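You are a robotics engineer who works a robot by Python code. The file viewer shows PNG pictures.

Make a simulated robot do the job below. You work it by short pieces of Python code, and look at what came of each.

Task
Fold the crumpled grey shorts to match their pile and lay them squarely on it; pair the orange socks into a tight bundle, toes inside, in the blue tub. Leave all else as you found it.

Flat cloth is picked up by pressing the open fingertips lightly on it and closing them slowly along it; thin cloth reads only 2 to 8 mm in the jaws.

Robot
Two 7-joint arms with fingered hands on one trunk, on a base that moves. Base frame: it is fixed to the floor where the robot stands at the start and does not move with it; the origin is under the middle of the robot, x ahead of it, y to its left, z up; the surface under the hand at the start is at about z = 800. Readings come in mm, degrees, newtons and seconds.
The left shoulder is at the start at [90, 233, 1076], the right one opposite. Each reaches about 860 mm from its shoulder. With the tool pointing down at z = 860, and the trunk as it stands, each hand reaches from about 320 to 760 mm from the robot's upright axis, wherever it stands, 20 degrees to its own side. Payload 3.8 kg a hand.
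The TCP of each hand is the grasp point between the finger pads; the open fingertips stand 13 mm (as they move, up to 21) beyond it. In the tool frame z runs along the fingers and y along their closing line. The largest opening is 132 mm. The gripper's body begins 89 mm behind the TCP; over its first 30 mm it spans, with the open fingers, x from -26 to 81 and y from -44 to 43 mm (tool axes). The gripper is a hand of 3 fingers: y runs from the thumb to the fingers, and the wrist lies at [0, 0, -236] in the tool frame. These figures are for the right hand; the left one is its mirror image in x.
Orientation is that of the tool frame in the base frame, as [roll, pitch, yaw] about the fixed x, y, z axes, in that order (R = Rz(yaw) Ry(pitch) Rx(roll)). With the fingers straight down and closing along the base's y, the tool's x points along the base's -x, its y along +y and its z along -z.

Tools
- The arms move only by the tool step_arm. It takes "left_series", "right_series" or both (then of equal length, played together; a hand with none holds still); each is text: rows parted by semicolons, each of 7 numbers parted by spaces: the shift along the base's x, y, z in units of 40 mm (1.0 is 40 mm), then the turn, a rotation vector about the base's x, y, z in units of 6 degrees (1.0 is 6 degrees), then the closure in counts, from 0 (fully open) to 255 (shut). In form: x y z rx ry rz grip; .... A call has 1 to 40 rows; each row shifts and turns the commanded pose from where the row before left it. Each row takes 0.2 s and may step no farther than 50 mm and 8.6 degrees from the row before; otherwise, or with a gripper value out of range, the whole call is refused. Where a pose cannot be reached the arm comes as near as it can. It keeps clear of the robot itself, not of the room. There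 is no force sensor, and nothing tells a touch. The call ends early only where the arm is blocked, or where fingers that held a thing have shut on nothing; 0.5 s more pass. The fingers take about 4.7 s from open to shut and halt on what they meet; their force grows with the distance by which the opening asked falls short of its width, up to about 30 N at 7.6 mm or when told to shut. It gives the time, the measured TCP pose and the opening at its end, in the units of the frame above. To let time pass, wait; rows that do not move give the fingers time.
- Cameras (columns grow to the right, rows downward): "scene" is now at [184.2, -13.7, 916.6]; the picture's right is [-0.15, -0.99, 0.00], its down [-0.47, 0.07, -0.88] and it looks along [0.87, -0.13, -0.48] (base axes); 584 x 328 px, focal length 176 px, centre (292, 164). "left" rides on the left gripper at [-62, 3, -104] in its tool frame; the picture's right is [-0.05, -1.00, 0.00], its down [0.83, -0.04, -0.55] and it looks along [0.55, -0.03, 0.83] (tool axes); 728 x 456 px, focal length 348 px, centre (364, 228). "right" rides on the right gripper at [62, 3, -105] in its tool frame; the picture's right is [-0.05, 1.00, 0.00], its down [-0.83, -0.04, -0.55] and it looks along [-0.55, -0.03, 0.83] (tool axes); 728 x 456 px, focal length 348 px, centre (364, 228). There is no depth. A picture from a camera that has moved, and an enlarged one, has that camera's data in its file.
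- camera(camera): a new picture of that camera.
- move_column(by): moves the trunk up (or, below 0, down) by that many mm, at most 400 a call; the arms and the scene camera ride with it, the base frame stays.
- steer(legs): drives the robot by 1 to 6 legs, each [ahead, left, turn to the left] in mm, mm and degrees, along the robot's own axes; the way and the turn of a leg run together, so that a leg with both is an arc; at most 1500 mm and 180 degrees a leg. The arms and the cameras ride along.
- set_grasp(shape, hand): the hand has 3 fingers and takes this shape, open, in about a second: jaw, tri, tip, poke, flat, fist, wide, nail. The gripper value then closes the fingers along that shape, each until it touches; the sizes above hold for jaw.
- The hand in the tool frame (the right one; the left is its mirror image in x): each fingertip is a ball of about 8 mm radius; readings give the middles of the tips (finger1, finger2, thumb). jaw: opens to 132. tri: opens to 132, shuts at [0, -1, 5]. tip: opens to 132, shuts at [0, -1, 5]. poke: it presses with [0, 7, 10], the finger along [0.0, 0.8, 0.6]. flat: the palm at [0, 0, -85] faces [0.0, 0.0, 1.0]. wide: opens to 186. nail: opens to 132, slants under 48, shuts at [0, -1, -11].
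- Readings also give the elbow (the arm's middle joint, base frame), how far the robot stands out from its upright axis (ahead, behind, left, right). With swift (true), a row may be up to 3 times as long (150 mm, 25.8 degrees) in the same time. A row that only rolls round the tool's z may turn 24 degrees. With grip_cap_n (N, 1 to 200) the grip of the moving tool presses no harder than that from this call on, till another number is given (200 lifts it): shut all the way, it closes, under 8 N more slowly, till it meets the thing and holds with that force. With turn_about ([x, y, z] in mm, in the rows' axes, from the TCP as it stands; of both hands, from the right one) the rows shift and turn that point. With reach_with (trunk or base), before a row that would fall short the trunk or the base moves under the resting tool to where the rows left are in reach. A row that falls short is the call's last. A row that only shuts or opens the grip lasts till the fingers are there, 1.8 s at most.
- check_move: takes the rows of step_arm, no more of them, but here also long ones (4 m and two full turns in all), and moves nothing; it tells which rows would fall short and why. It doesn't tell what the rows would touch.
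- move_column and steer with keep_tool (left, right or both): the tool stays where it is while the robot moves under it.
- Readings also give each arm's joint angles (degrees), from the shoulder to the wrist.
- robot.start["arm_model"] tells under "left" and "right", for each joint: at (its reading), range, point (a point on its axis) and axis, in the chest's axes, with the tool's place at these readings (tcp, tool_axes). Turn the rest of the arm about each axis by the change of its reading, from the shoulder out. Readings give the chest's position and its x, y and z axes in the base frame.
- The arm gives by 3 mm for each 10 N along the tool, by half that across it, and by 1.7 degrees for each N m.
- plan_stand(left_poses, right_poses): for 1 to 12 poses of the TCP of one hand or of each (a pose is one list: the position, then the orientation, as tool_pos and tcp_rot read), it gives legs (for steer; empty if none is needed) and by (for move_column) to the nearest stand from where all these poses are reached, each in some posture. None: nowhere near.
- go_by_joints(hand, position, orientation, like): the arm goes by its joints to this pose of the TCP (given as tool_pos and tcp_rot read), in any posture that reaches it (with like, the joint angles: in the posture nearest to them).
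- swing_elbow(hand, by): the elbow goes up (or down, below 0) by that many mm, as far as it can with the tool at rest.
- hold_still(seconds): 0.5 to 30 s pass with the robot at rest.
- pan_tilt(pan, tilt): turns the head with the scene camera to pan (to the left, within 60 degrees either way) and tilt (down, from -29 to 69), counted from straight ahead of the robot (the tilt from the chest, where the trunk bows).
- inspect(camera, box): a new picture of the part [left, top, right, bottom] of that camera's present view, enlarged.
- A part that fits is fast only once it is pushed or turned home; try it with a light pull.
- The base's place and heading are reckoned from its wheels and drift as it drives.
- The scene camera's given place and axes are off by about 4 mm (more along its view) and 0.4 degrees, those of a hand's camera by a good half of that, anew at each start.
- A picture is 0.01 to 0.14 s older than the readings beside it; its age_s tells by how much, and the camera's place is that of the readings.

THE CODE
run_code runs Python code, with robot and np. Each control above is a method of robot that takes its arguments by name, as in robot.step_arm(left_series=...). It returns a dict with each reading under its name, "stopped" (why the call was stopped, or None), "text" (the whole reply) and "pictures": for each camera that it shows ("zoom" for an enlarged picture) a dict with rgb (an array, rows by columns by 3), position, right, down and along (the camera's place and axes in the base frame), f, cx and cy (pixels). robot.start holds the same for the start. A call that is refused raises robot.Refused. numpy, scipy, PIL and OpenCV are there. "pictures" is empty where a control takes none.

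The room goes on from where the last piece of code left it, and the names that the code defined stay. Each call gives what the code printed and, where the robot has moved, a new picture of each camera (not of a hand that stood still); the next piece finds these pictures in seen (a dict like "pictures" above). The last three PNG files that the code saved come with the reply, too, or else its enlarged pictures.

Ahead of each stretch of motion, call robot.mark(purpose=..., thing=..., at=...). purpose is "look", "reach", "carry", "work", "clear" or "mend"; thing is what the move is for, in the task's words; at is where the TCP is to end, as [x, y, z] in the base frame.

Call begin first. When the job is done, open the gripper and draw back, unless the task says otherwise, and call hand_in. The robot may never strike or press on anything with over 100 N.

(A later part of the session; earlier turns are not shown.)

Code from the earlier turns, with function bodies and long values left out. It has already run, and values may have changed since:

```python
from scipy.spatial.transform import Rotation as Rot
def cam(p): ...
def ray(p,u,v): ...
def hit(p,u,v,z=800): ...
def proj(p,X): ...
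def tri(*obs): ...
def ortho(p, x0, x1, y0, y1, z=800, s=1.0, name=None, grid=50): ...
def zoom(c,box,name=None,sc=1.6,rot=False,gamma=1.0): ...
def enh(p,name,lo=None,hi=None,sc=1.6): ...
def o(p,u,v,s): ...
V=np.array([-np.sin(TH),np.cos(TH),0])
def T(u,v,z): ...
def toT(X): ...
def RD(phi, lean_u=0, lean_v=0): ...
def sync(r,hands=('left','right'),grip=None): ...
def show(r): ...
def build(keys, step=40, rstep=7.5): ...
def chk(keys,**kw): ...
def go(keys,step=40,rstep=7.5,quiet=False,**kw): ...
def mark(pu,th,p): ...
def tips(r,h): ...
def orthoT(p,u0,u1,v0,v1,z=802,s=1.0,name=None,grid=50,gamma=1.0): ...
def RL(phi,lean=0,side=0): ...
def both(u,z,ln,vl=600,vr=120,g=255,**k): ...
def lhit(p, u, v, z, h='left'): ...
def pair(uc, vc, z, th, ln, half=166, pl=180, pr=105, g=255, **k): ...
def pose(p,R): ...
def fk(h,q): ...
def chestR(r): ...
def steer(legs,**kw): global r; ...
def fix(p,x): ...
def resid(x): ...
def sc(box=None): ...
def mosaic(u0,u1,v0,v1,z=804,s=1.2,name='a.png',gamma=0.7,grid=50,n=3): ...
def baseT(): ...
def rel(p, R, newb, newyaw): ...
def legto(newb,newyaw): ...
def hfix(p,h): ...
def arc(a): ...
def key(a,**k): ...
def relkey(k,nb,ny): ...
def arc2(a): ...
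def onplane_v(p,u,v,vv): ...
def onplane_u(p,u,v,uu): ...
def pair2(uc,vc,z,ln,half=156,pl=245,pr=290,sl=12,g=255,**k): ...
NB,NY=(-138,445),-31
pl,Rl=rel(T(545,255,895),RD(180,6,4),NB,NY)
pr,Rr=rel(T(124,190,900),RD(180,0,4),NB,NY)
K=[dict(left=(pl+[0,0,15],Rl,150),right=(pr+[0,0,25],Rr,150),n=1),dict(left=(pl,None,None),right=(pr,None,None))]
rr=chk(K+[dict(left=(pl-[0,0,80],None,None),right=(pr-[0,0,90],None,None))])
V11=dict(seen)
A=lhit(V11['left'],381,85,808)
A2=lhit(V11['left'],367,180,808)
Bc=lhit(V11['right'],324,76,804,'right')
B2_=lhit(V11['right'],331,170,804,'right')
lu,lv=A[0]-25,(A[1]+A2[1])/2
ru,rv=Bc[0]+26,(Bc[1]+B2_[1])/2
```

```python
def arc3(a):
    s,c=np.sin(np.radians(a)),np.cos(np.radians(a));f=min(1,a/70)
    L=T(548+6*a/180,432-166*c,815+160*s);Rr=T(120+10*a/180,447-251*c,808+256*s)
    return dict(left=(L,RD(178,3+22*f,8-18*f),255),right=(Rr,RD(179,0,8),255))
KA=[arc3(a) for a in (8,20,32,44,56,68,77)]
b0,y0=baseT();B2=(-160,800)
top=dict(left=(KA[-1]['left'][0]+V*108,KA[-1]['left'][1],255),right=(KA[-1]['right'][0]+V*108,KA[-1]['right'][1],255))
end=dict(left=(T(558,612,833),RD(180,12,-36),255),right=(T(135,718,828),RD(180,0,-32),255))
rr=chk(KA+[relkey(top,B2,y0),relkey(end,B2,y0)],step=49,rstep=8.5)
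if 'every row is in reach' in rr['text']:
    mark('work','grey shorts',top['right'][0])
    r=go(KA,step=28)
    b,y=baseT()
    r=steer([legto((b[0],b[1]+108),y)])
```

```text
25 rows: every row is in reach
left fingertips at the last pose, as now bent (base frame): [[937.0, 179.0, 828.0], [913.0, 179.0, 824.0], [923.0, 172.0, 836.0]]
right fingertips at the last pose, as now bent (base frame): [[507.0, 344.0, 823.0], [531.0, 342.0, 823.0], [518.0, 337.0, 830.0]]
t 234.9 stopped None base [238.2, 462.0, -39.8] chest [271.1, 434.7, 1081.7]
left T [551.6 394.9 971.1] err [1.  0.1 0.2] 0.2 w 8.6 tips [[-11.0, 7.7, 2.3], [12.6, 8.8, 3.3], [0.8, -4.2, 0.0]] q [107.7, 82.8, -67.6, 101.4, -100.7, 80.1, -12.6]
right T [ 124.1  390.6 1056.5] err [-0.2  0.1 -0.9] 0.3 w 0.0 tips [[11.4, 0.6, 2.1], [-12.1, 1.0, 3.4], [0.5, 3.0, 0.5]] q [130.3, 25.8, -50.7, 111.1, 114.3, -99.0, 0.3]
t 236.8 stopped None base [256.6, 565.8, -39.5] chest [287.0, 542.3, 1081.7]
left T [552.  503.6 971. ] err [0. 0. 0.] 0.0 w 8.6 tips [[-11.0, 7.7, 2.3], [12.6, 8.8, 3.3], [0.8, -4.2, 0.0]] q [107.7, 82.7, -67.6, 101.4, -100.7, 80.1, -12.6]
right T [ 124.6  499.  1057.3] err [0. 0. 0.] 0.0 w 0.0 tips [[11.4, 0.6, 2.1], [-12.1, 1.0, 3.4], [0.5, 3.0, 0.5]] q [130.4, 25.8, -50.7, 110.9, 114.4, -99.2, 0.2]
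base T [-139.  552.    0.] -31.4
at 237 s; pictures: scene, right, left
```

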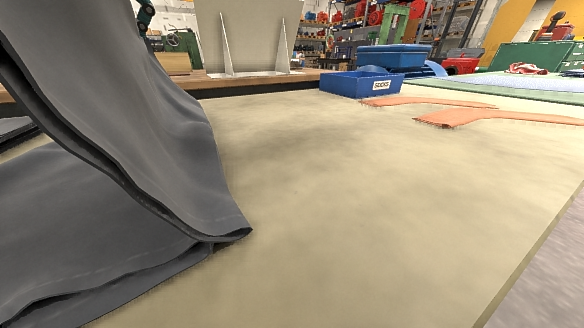

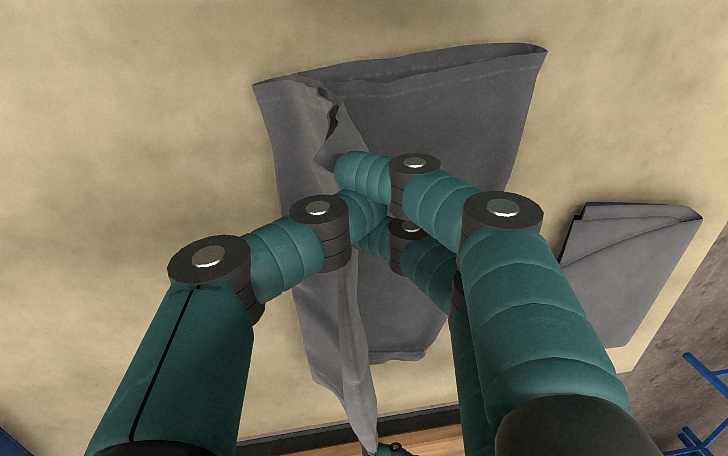

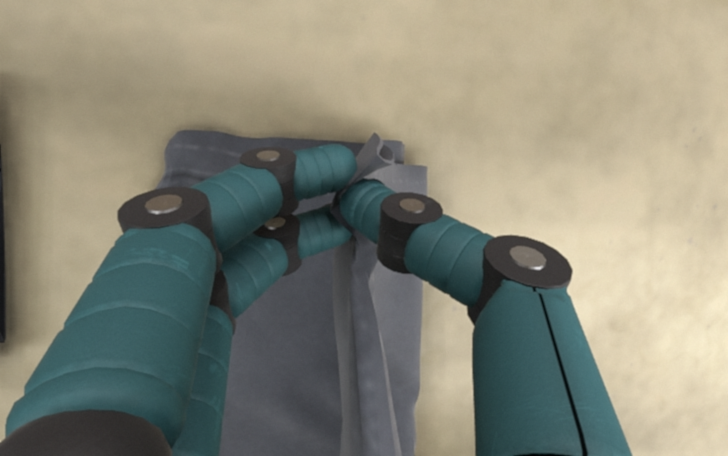

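```python
b,y=baseT()
r=steer([legto(B2,y)],keep_tool='both')
V12=dict(r['pictures']) if r['pictures'] else {}
pl_=robot.camera(camera='left')['pictures']['left'];pr_=robot.camera(camera='right')['pictures']['right']
orthoT(hfix(pl_,'left'),420,640,380,760,z=808,s=2.6,name='a.png',gamma=0.7,grid=25)
orthoT(hfix(pr_,'right'),50,400,380,820,z=803,s=2.2,name='b.png',gamma=0.7,grid=25)
mosaic(40,660,350,1100,s=1.3,name='c.png')
```

```text
t 243.8 stopped None base [267.6, 814.9, -40.1] chest [300.2, 790.5, 1080.9]
left T [550.1 501.5 971. ] err [0. 0. 0.] 0.0 w 8.6 tips [[-11.0, 7.7, 2.3], [12.6, 8.8, 3.3], [0.8, -4.2, 0.0]] q [120.2, 35.1, -71.3, 45.9, -107.9, 80.7, -20.8]
right T [ 123.2  497.7 1056.9] err [0. 0. 0.] 0.0 w 0.0 tips [[11.4, 0.6, 2.1], [-12.1, 1.0, 3.4], [0.5, 3.0, 0.5]] q [111.1, 57.7, -39.8, 110.6, 114.9, -113.3, -33.5]
base T [-163.  800.    0.] -32.0
at 244 s; pictures: scene, a.png, b.png, c.png
```

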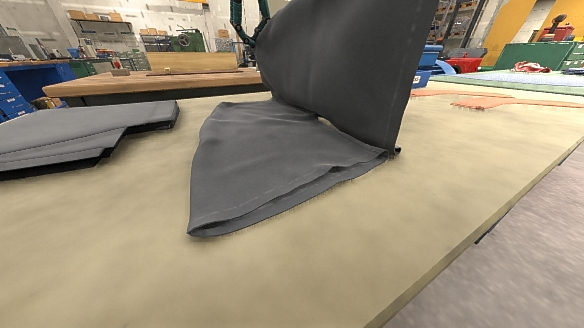

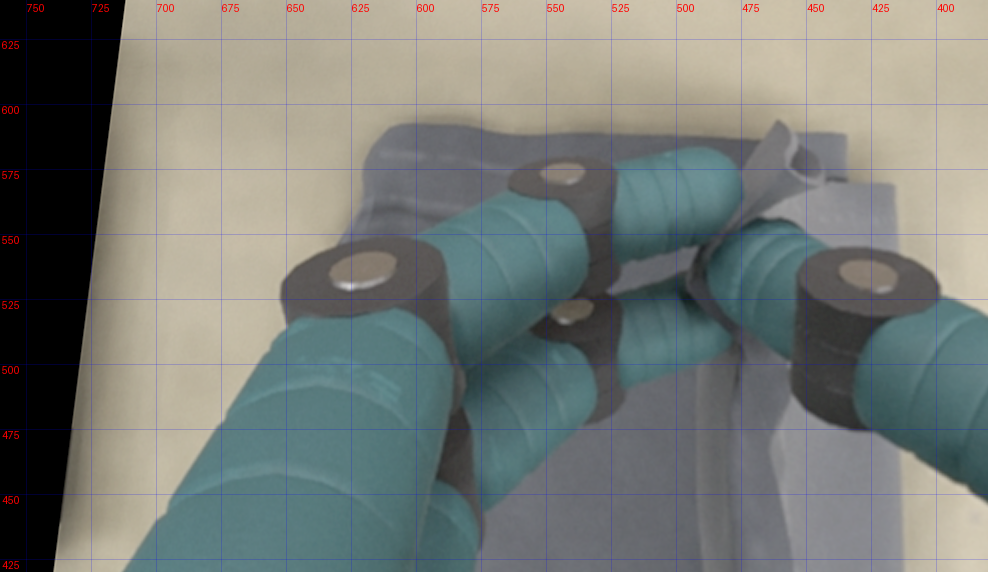

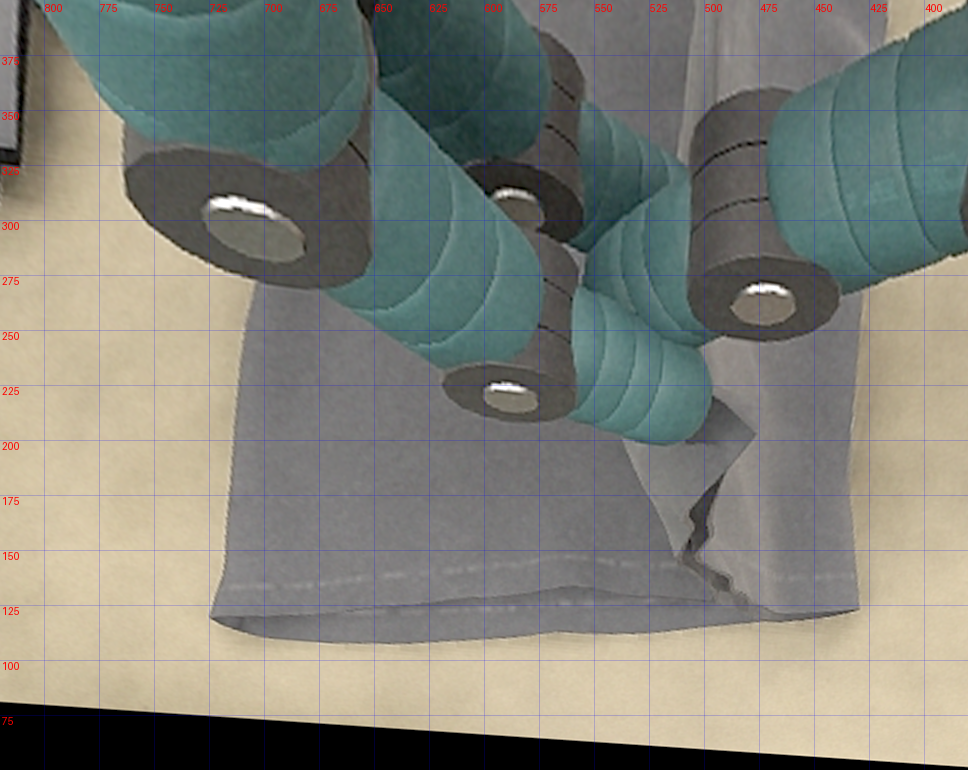

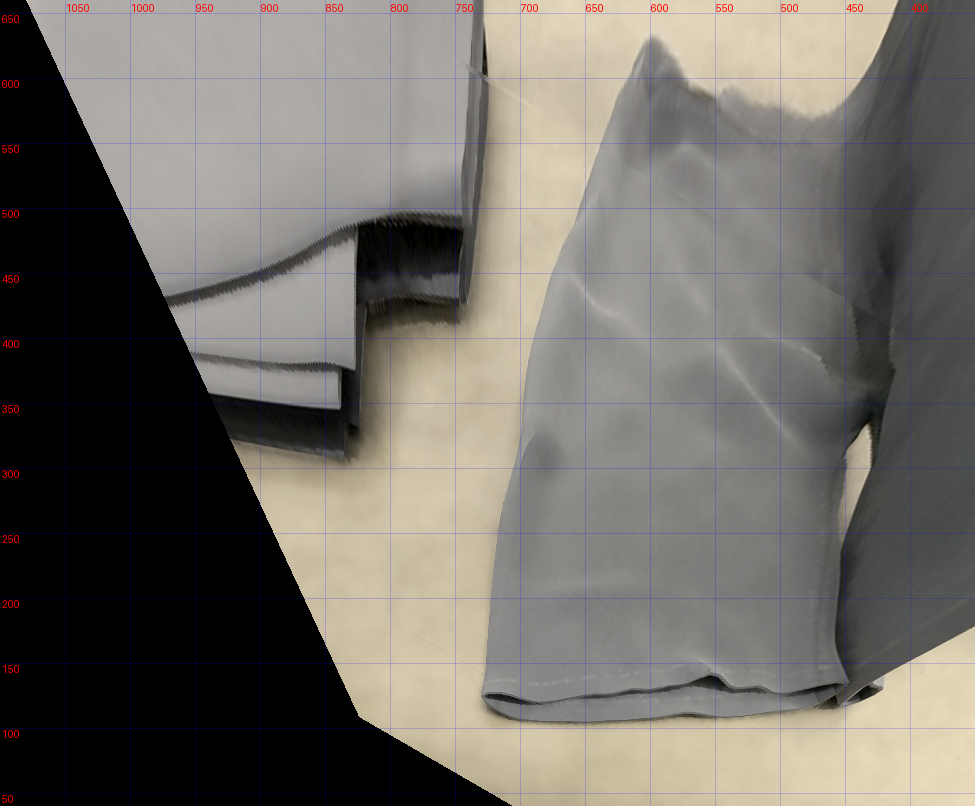

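```python
def arc4(a):
    s,c=np.sin(np.radians(a)),np.cos(np.radians(a));f=(a-110)/70
    L=T(552+12*f,432-169*c,815+160*s+17*f);Rr=T(126+13*f,447-261*c,808+256*s+20*f)
    return dict(left=(L,RD(180,25-13*f,-12-24*f),255),right=(Rr,RD(180,0,4-36*f),255))
K=[arc4(a) for a in (120,132,144,156,166,174,180)]
rr=chk(K,step=26)
if 'every row is in reach' in rr['text']:
    mark('work','grey shorts',K[-1]['right'][0])
    r=go(K,step=26)
```

```text
16 rows: every row is in reach
left fingertips at the last pose, as now bent (base frame): [[972.0, 519.0, 826.0], [948.0, 520.0, 822.0], [958.0, 512.0, 834.0]]
right fingertips at the last pose, as now bent (base frame): [[541.0, 683.0, 826.0], [565.0, 679.0, 825.0], [554.0, 684.0, 827.0]]
t 248.3 stopped None base [267.6, 814.9, -40.1] chest [299.8, 790.3, 1082.0]
left T [563.5 601.2 831.8] err [-0.5  0.3 -0.2] 0.0 w 8.6 tips [[-11.9, 6.9, 3.1], [12.6, 8.8, 3.3], [0.8, -4.2, 0.0]] q [88.1, 60.7, -57.8, 73.6, -93.2, 51.0, -25.2]
right T [138.5 708.2 828.2] err [-0.5  0.2  0.2] 0.2 w 0.0 tips [[11.8, -0.1, 2.0], [-12.6, -0.5, 1.9], [0.5, 3.0, 0.5]] q [133.8, 1.8, -93.9, 98.5, 98.6, -97.4, 0.1]
at 248 s; pictures: scene, right, left
```

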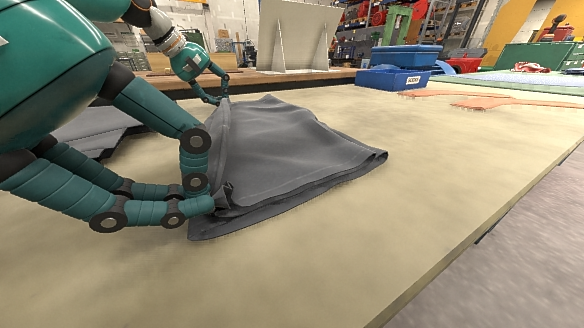

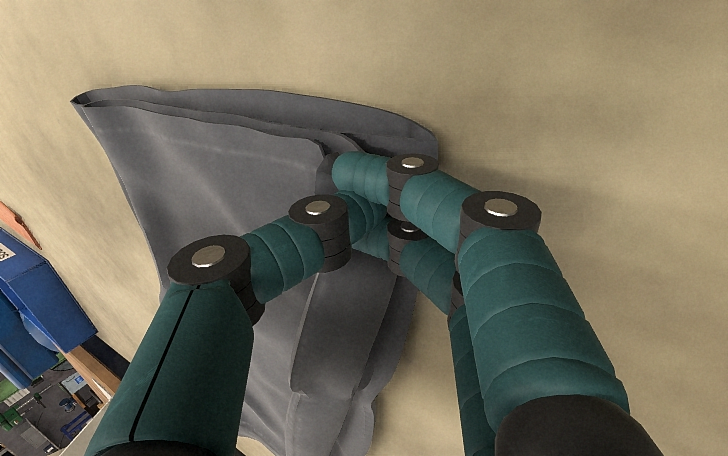

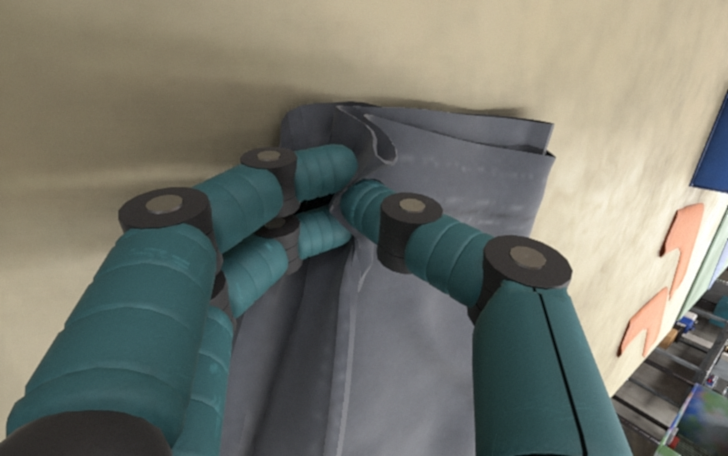

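```python
K=[dict(left=(T(564,611,840),RD(180,12,-38),255),right=(T(138,720,838),RD(180,0,-34),255),n=2),dict(left=(T(564,618,831),RD(180,12,-38),255),right=(T(138,728,827),RD(180,0,-34),255),n=3)]
mark('work','grey shorts',T(138,728,827))
r=go(K)
```

```text
t 250.0 stopped None base [267.6, 814.9, -40.1] chest [300.0, 790.4, 1082.0]
left T [564.2 617.8 830.4] err [ 0.1 -0.3 -0.6] 0.1 w 8.6 tips [[-11.9, 6.9, 3.1], [12.6, 8.8, 3.3], [0.8, -4.2, 0.0]] q [85.1, 63.7, -56.2, 76.4, -91.4, 48.6, -26.6]
right T [138.4 727.8 827.2] err [ 0.4 -0.3  0.2] 0.1 w 0.0 tips [[11.8, -0.1, 2.0], [-12.6, -0.5, 1.9], [-0.4, 1.8, 0.0]] q [134.4, -2.8, -93.6, 93.8, 99.7, -99.3, -0.1]
at 250 s; pictures: scene, right, left
```

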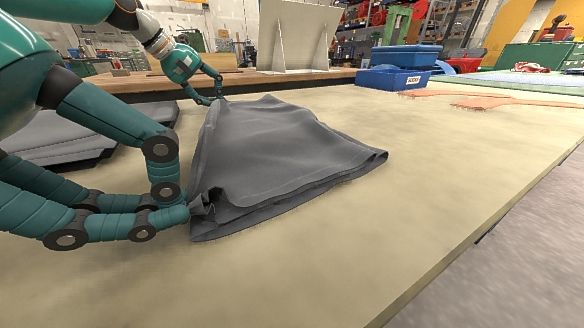

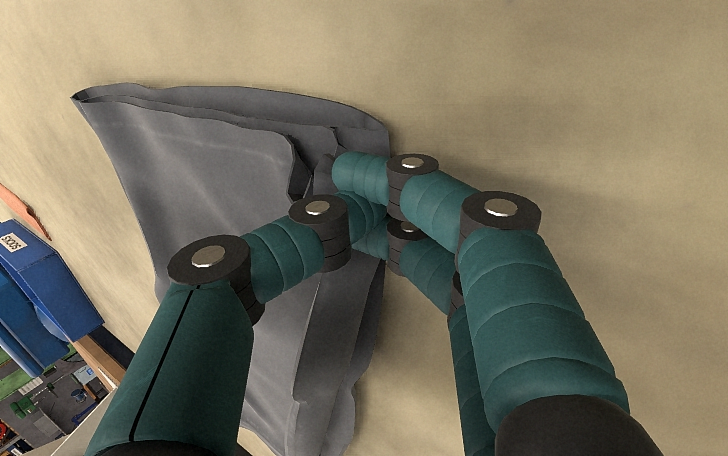

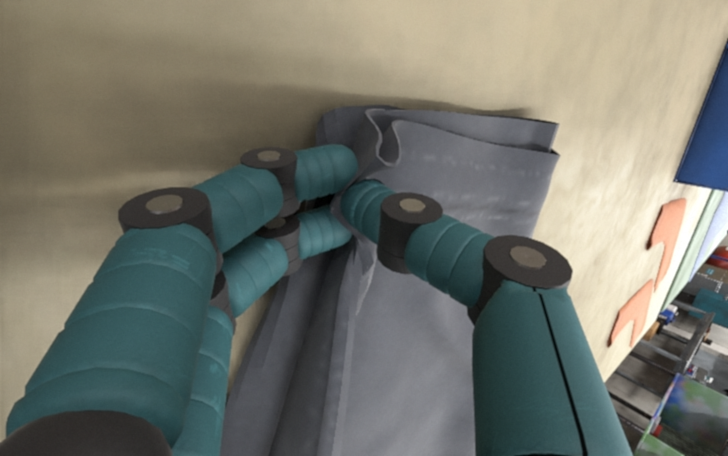

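```python
z=zoom('scene',[150,150,310,250],'a.png',2,gamma=0.55)
z=zoom('right',[200,90,480,456],'b.png',1.6,gamma=0.55)
z=zoom('left',[230,80,580,300],'c.png',1.6,gamma=0.55)
```

```text
at 250 s; pictures: a.png, b.png, c.png
```

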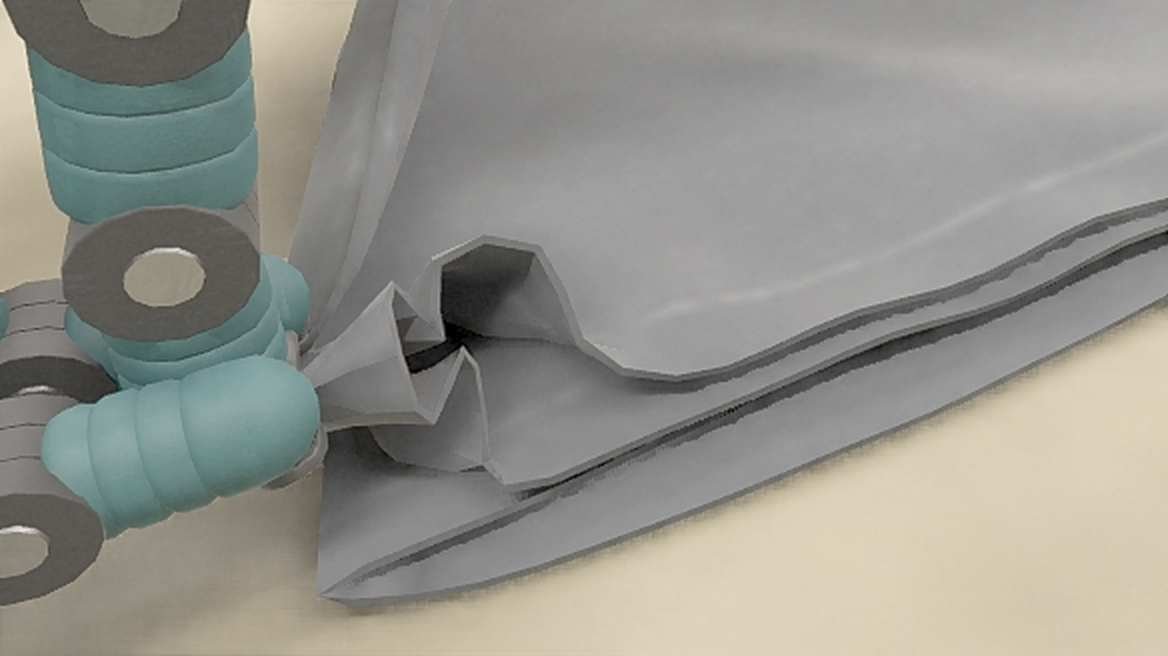

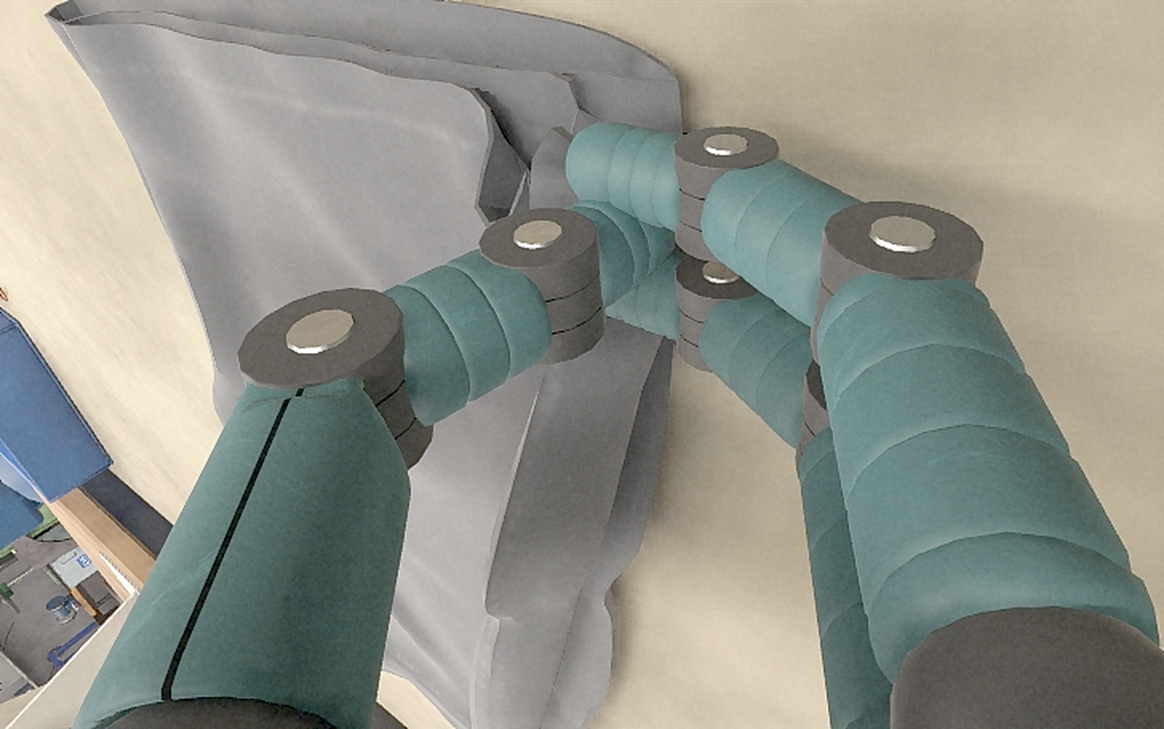

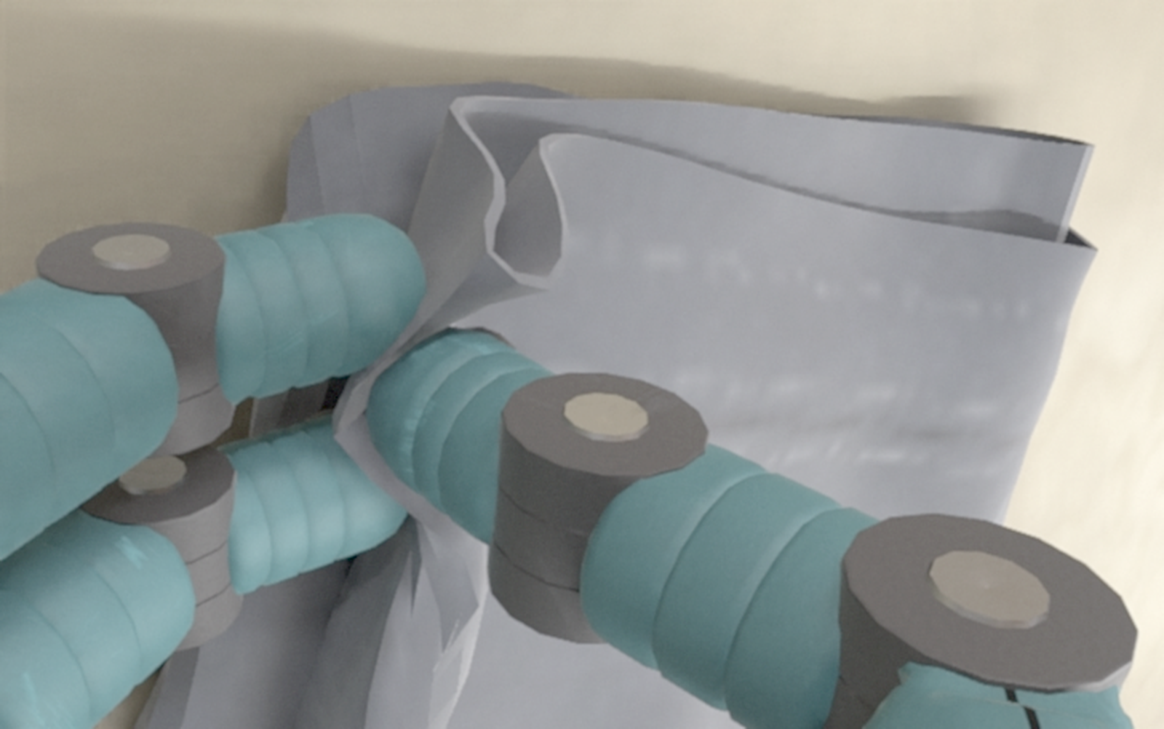

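```python
mark('clear','grey shorts',T(150,750,925))
K=[dict(left=(T(562,618,831),RD(180,12,-34),210),right=(T(140,727,827),RD(180,0,-31),210),n=5,ramp=True),dict(left=(None,None,205),right=(None,None,205),n=2),
   dict(left=(T(562,648,830),RD(180,12,-24),200),right=(T(138,757,826),RD(180,0,-22),200),n=3),dict(left=(T(545,650,925),RD(180,10,-10),170),right=(T(165,745,925),RD(180,0,-5),170),step=32)]
r=go(K)
z=zoom('scene',[150,80,430,250],'a.png',2,gamma=0.55)
```

```text
t 254.2 stopped None base [267.6, 814.9, -40.1] chest [300.0, 790.3, 1081.4]
left T [544.9 649.4 924.6] err [-0.1 -0.6 -0.4] 0.3 w 43.0 tips [[-11.5, 30.0, 4.5], [12.6, 29.6, 5.0], [0.1, -30.7, 4.4]] q [107.5, 59.6, -64.5, 70.1, -94.9, 85.3, -22.8]
right T [165.2 744.5 925.4] err [ 0.2 -0.5  0.4] 0.1 w 43.4 tips [[11.4, 30.7, 6.1], [-12.7, 29.9, 5.2], [0.2, -31.1, 4.0]] q [132.4, 18.2, -75.8, 102.7, 103.6, -90.1, -8.6]
at 254 s; pictures: scene, right, left, a.png
```

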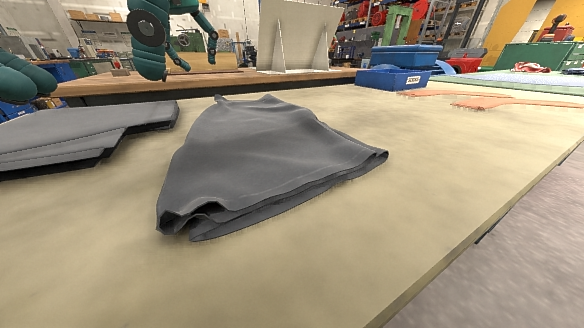

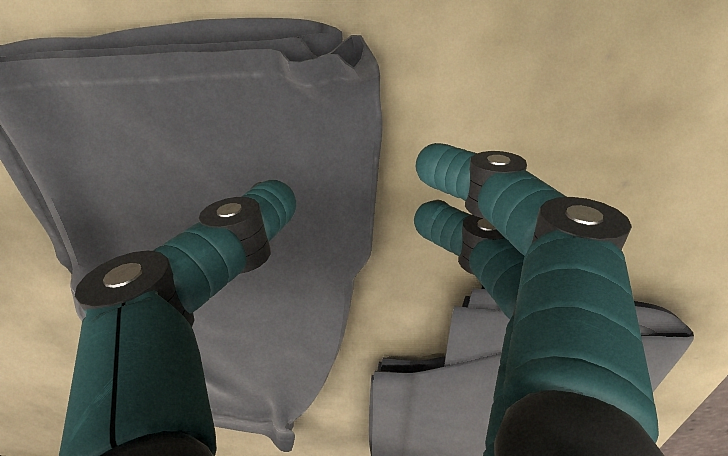

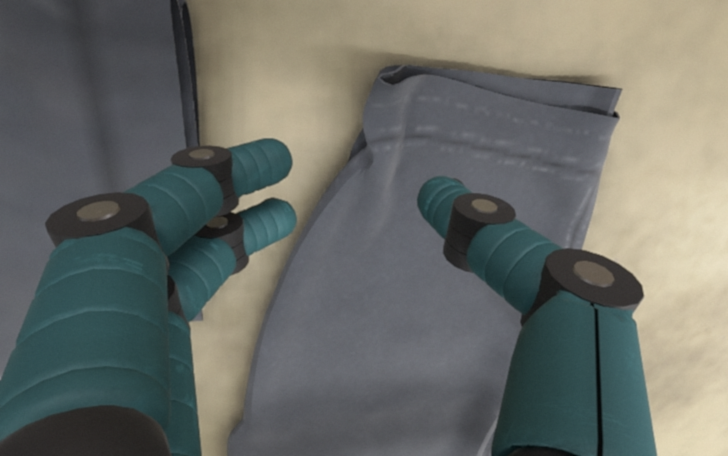

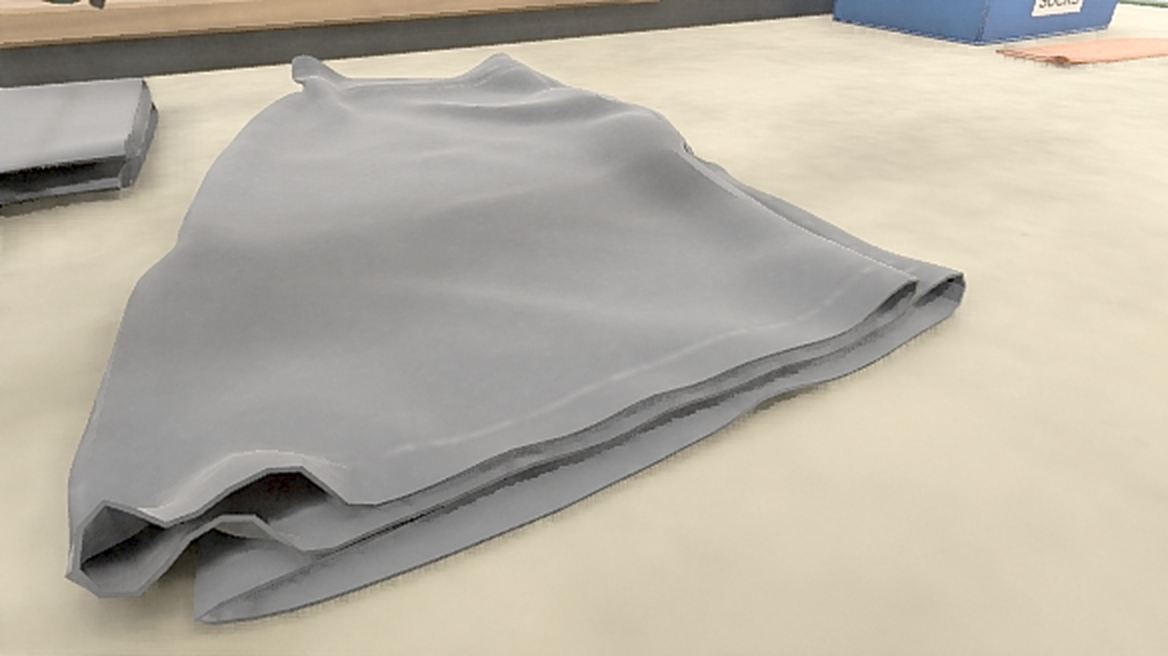

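```python
V13=dict(seen)
orthoT(hfix(V13['left'],'left'),400,640,400,800,z=815,s=2.6,name='a.png',gamma=0.7,grid=25)
orthoT(hfix(V13['right'],'right'),60,620,400,900,z=806,s=1.6,name='b.png',gamma=0.7,grid=50)
def RX(phi,ln,lu=0): # lean ln along the closing line (thumb lower), lu toward +u
    return Rot.from_rotvec(-np.radians(lu)*V)*RL(phi,ln)
NB,NY=(-118,530),0
hov=dict(left=(T(560,600,895),RX(315,4,3),140),right=(T(558,455,895),RX(225,4,3),140))
pin=dict(left=(T(566,597,813),RX(315,8,1),255),right=(T(562,462,807),RX(225,8,1),255))
pin0=dict(left=(T(585,615,818),RX(315,5,1),140),right=(T(580,444,812),RX(225,5,1),140))
rr=chk([relkey(k,NB,NY) for k in (hov,pin0,pin)],rstep=8.4)
```

```text
17 rows: left hand would fall short: row 15, 16 (row 15: the arm is stretched; short by 24.0 mm and 1.0 degrees; the last pose is in reach with the trunk moved by -200.0 mm; with reach_with the robot looks for a place from which the rows are in reach)
right hand would fall short: row 16 (row 16: the arm is stretched; short by 29.0 mm and 1.0 degrees; the last pose is in reach with the trunk moved by -50.0 mm; with reach_with the robot looks for a place from which the rows are in reach)
left fingertips at the last pose, as now bent (base frame): [[802.0, 435.0, 811.0], [804.0, 411.0, 812.0], [864.0, 428.0, 805.0]]
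right fingertips at the last pose, as now bent (base frame): [[730.0, 354.0, 805.0], [754.0, 356.0, 806.0], [747.0, 294.0, 799.0]]
at 254 s; pictures: scene, a.png, b.png
```

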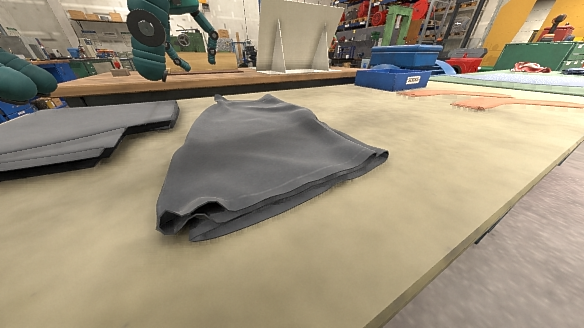

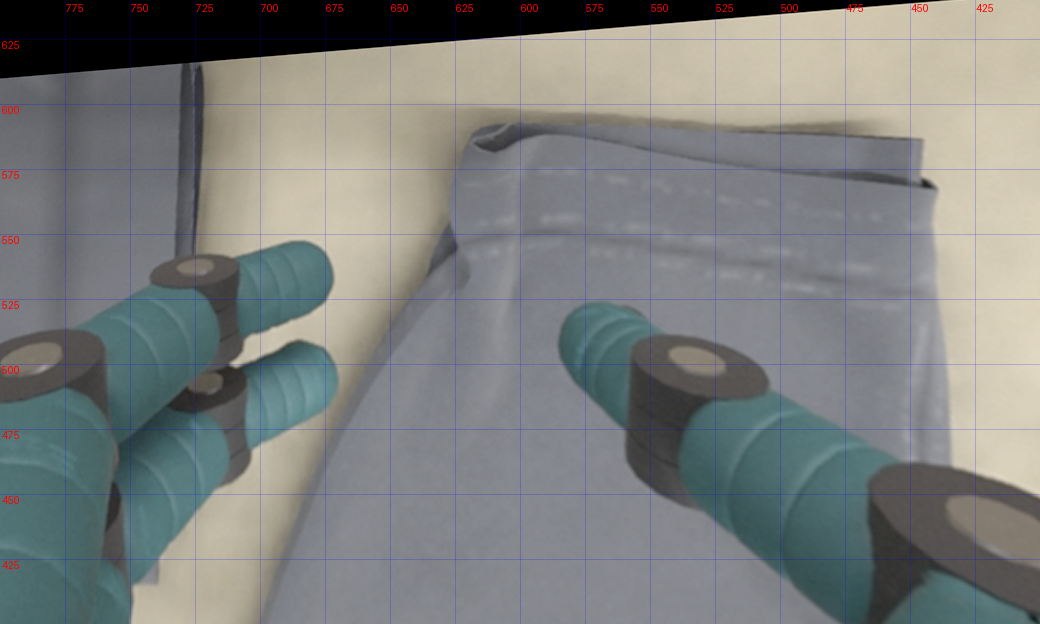

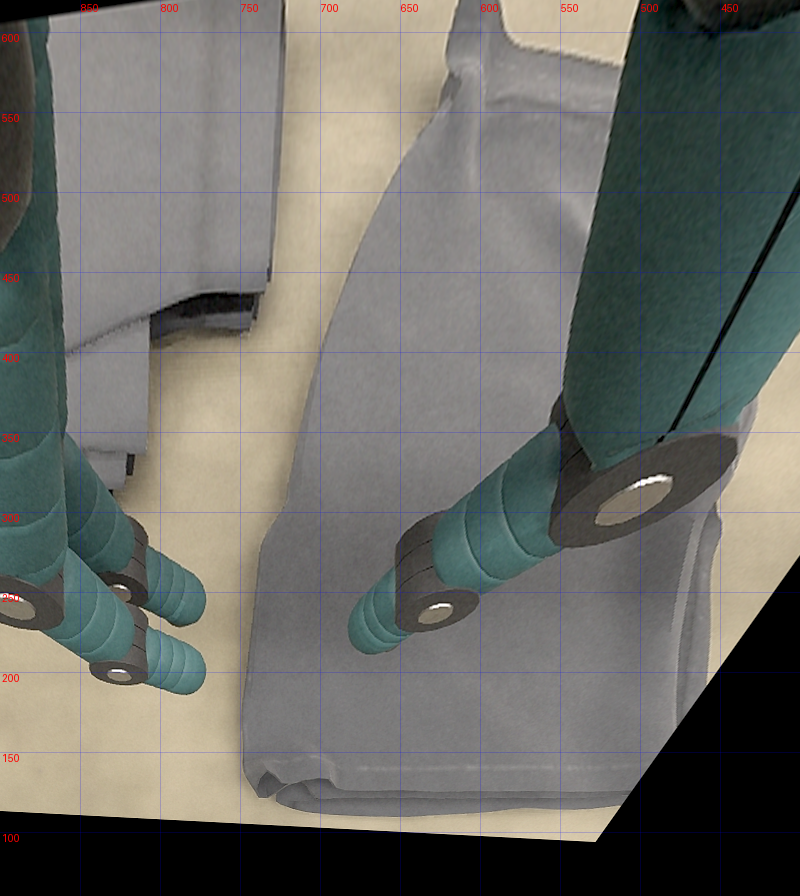

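```python
NB,NY=(-88,532),0
hov=dict(left=(T(562,603,895),RX(315,4,3),140),right=(T(548,455,895),RX(220,4,3),140))
pin0=dict(left=(T(585,617,818),RX(315,4,2),140),right=(T(562,442,812),RX(220,4,2),140))
pin=dict(left=(T(566,598,813),RX(315,7,2),255),right=(T(545,463,807),RX(220,7,2),255))
rr=chk([relkey(k,NB,NY) for k in (hov,pin0,pin)],rstep=8.4);print(legto(NB,NY),[toT(relkey(hov,NB,NY)[h][0]) for h in('left','right')])
if 'every row is in reach' in rr['text']:
    mark('reach','grey shorts',hov['right'][0])
    r=go([relkey(hov,NB,NY)],rstep=8.4)
    r=steer([legto(NB,NY)])
```

```text
17 rows: every row is in reach
left fingertips at the last pose, as now bent (base frame): [[779.0, 454.0, 810.0], [781.0, 430.0, 811.0], [840.0, 447.0, 806.0]]
right fingertips at the last pose, as now bent (base frame): [[695.0, 385.0, 804.0], [719.0, 385.0, 806.0], [707.0, 324.0, 800.0]]
[147.6105936129516, -240.07839934193538, 32.0] [array([426.11797132, 515.71455212, 895.        ]), array([335.81724687, 397.62230359, 895.        ])]
t 257.3 stopped None base [267.6, 814.9, -40.1] chest [300.0, 790.4, 1081.8]
left T [426.1 515.7 894.6] err [-0.  -0.  -0.4] 0.3 w 58.9 tips [[-11.3, 36.8, 5.4], [11.4, 37.1, 4.6], [-0.3, -38.8, 4.0]] q [113.6, 32.9, -66.2, 50.2, -92.2, 94.8, 86.5]
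right T [335.3 397.1 894.4] err [-0.6 -0.4 -0.6] 0.1 w 59.2 tips [[12.2, 37.6, 5.3], [-12.0, 37.6, 4.8], [0.1, -39.1, 4.7]] q [116.0, 40.4, -76.0, 60.8, 96.5, -89.5, -83.9]
t 260.3 stopped None base [307.9, 539.5, -6.5] chest [347.7, 534.4, 1081.5]
left T [564.  614.  894.3] err [0. 0. 0.] 0.0 w 58.9 tips [[-11.3, 36.8, 5.4], [11.4, 37.1, 4.6], [-0.3, -38.8, 4.0]] q [113.6, 32.8, -66.3, 50.2, -92.3, 94.8, 86.4]
right T [552.6 465.7 894.9] err [0. 0. 0.] 0.0 w 59.2 tips [[12.2, 37.6, 5.3], [-12.0, 37.6, 4.8], [0.1, -39.1, 4.7]] q [116.0, 40.5, -76.0, 61.1, 96.4, -89.4, -83.6]
base T [-84. 533.   0.] 1.6
at 260 s; pictures: scene, right, left
```

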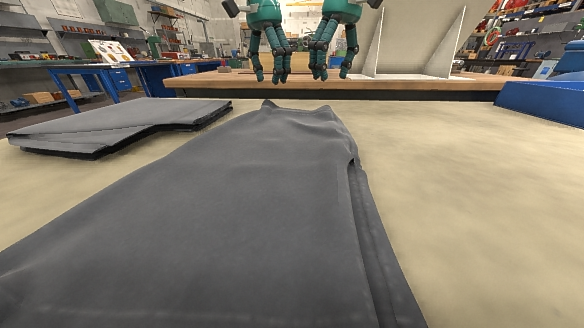

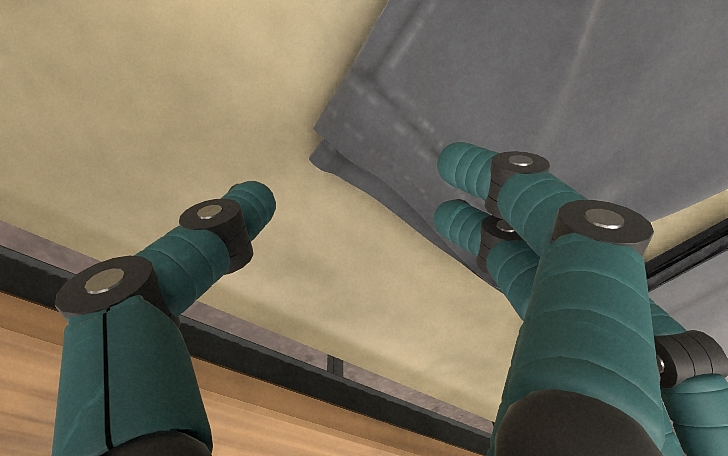

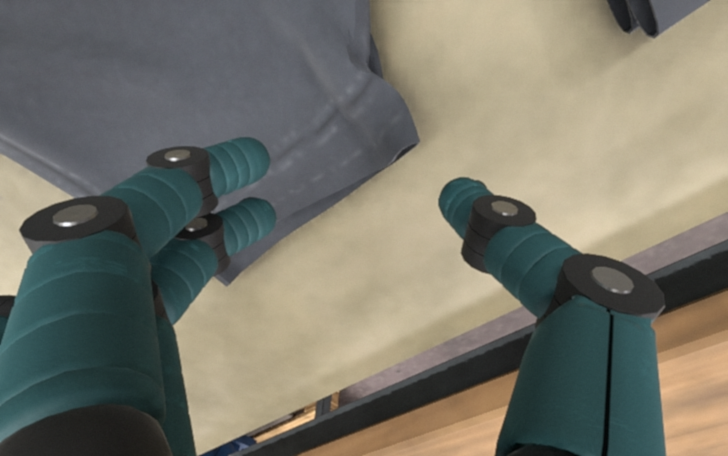

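```python
V14=dict(seen)
orthoT(hfix(V14['left'],'left'),460,640,420,720,z=818,s=3,name='a.png',gamma=0.7,grid=25)
orthoT(hfix(V14['right'],'right'),460,640,380,680,z=815,s=3,name='b.png',gamma=0.7,grid=25)
z=zoom('scene',[240,80,360,140],'c.png',2,gamma=0.55)
```

```text
at 260 s; pictures: a.png, b.png, c.png
```

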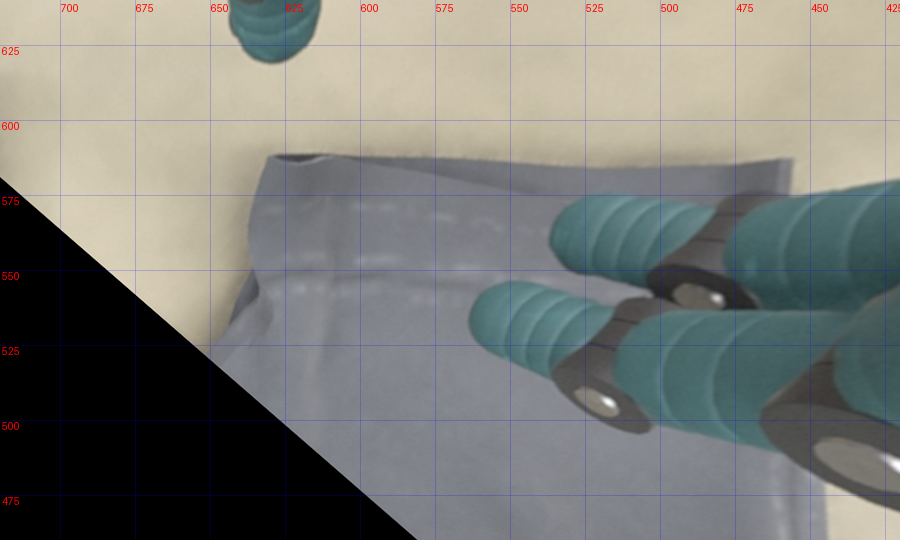

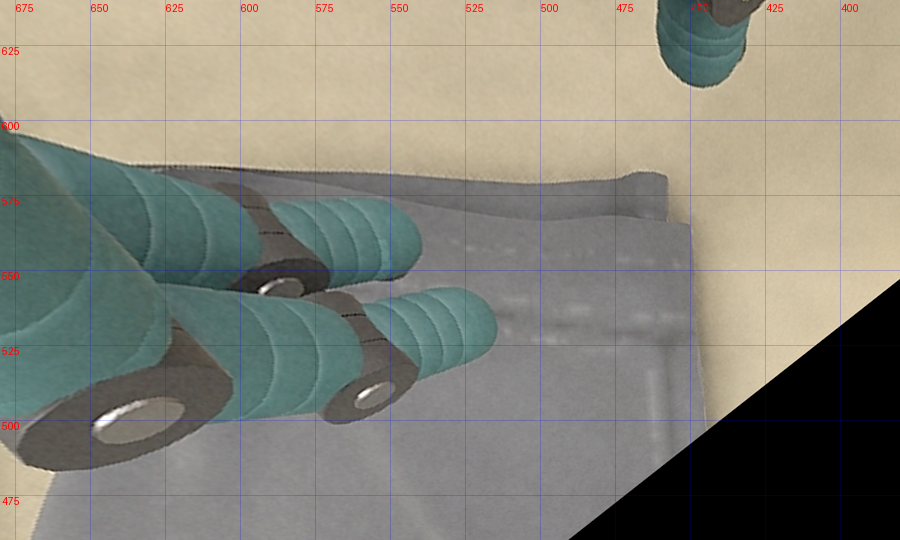

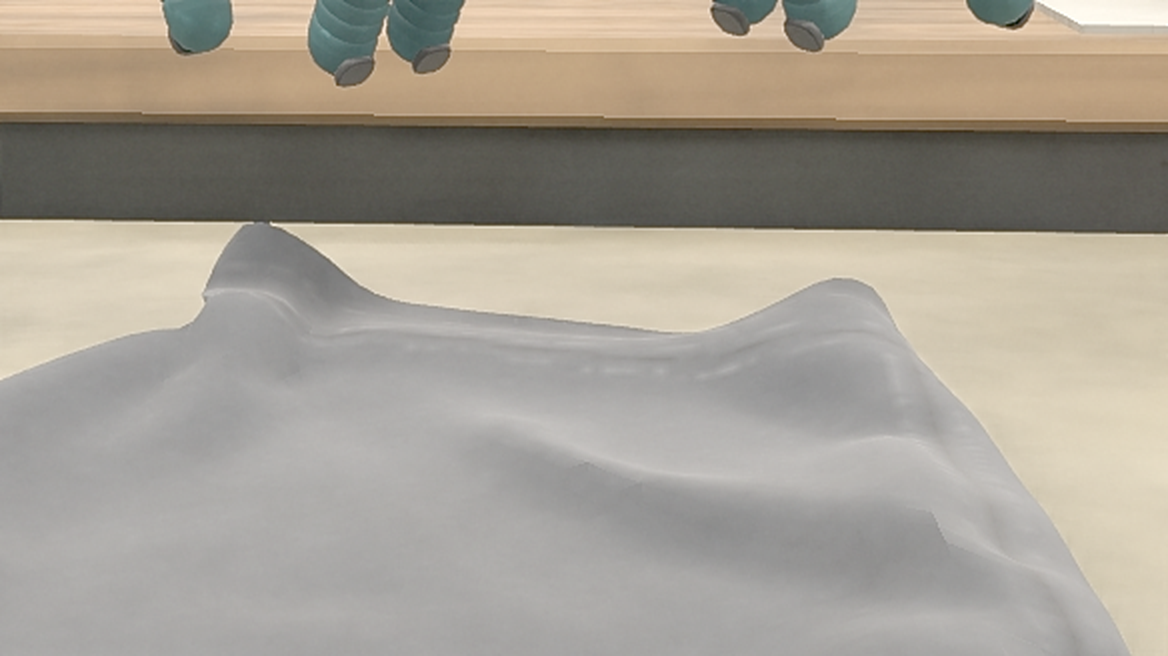

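```python
mark('reach','grey shorts',T(561,452,811))
r=go([dict(left=(T(581,624,852),RX(315,5,2),140),right=(T(561,452,848),RX(220,5,2),140),step=22),dict(left=(T(581,624,817.5),None,140),right=(T(561,452,811),None,140),n=4)])
```

```text
t 262.2 stopped None base [308.0, 539.2, -6.5] chest [347.4, 534.5, 1081.6]
left T [581.4 624.6 819.7] err [0.5 0.6 2.2] 0.1 w 58.9 tips [[-11.3, 36.8, 5.4], [11.4, 37.1, 4.6], [-0.3, -38.8, 4.0]] q [109.1, 27.0, -68.0, 37.2, -93.4, 88.8, 76.5]
right T [560.7 452.1 811.8] err [-0.3  0.2  0.8] 0.3 w 59.2 tips [[12.2, 37.6, 5.3], [-12.0, 37.6, 4.8], [0.1, -39.1, 4.7]] q [108.1, 37.8, -76.0, 55.7, 93.7, -84.0, -87.7]
at 262 s; pictures: scene, right, left
```

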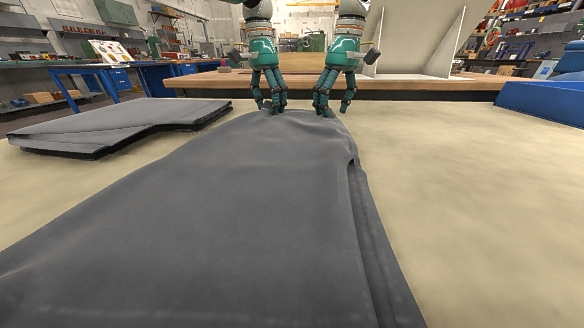

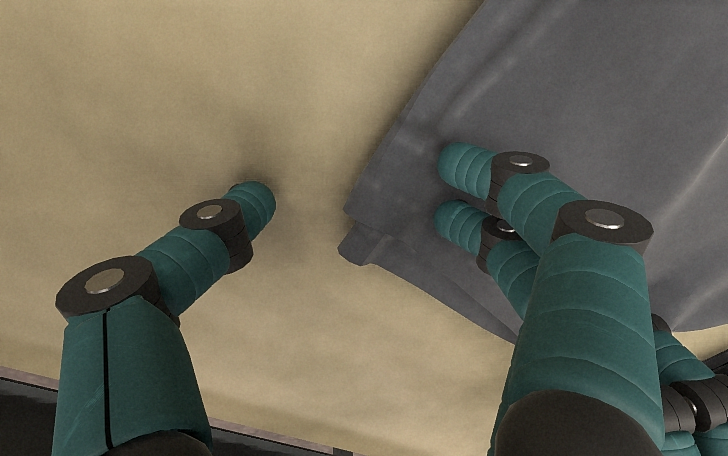

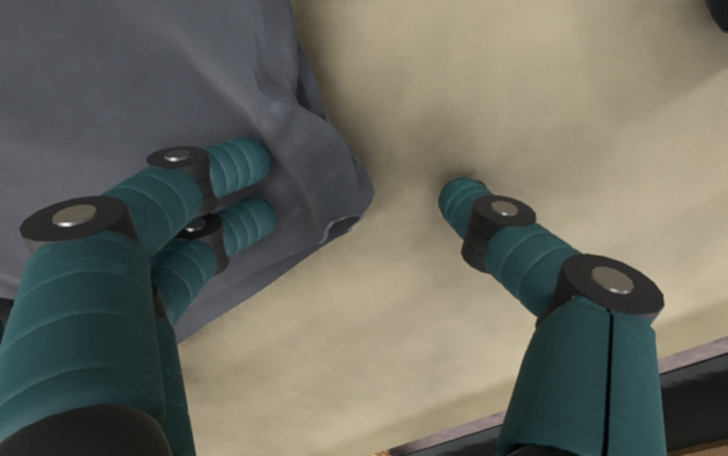

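```python
r=go([dict(left=(T(580,623,816.5),None,140),right=(T(560,453,809.5),None,140),n=1),
      dict(left=(T(565,608,812),RX(315,8,2),255),right=(T(546,470,806),RX(220,8,2),255),n=12,ramp=True),dict(left=(None,None,255),right=(None,None,255),n=2)])
mark('work','grey shorts',T(530,471,900))
r=go([dict(left=(T(563,607,835),None,255),right=(T(544,471,829),None,255),step=12),dict(left=(T(544,606,905),RX(300,8,4),255),right=(T(527,471,899),RX(237,8,4),255),step=22)])
z=zoom('left',[150,0,560,300],'a.png',1.6,gamma=0.55)
z=zoom('right',[150,0,560,300],'b.png',1.6,gamma=0.55)
```

```text
t 265.7 stopped None base [308.0, 539.2, -6.5] chest [346.4, 534.5, 1082.4]
left T [566.1 608.6 817.7] err [1.2 0.5 5.7] 0.3 w 13.0 tips [[-11.4, 10.9, 3.5], [12.2, 10.6, 2.8], [0.4, -6.6, 0.2]] q [108.0, 27.5, -67.0, 40.7, -91.9, 89.2, 79.0]
right T [546.  469.3 809.5] err [-0.1 -0.7  3.5] 0.3 w 11.4 tips [[11.9, 9.1, 4.1], [-12.1, 8.8, 3.1], [0.0, -5.2, -0.5]] q [107.7, 37.8, -76.3, 57.8, 96.3, -82.9, -85.7]
t 267.5 stopped None base [308.0, 539.2, -6.5] chest [348.2, 534.3, 1080.2]
left T [544.5 605.6 905.6] err [ 0.4 -0.5  0.6] 0.1 w 11.4 tips [[-11.7, 11.3, 4.1], [12.2, 10.6, 2.8], [0.4, -6.6, 0.2]] q [114.1, 33.8, -65.3, 53.1, -89.2, 97.6, 72.8]
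right T [526.2 471.3 899.3] err [-0.7  0.5  0.3] 0.1 w 8.6 tips [[11.7, 9.1, 4.6], [-11.9, 7.8, 3.2], [-0.2, -3.5, 0.7]] q [115.5, 42.5, -74.4, 66.1, 99.1, -91.3, -96.4]
at 268 s; pictures: scene, right, left, a.png, b.png
```

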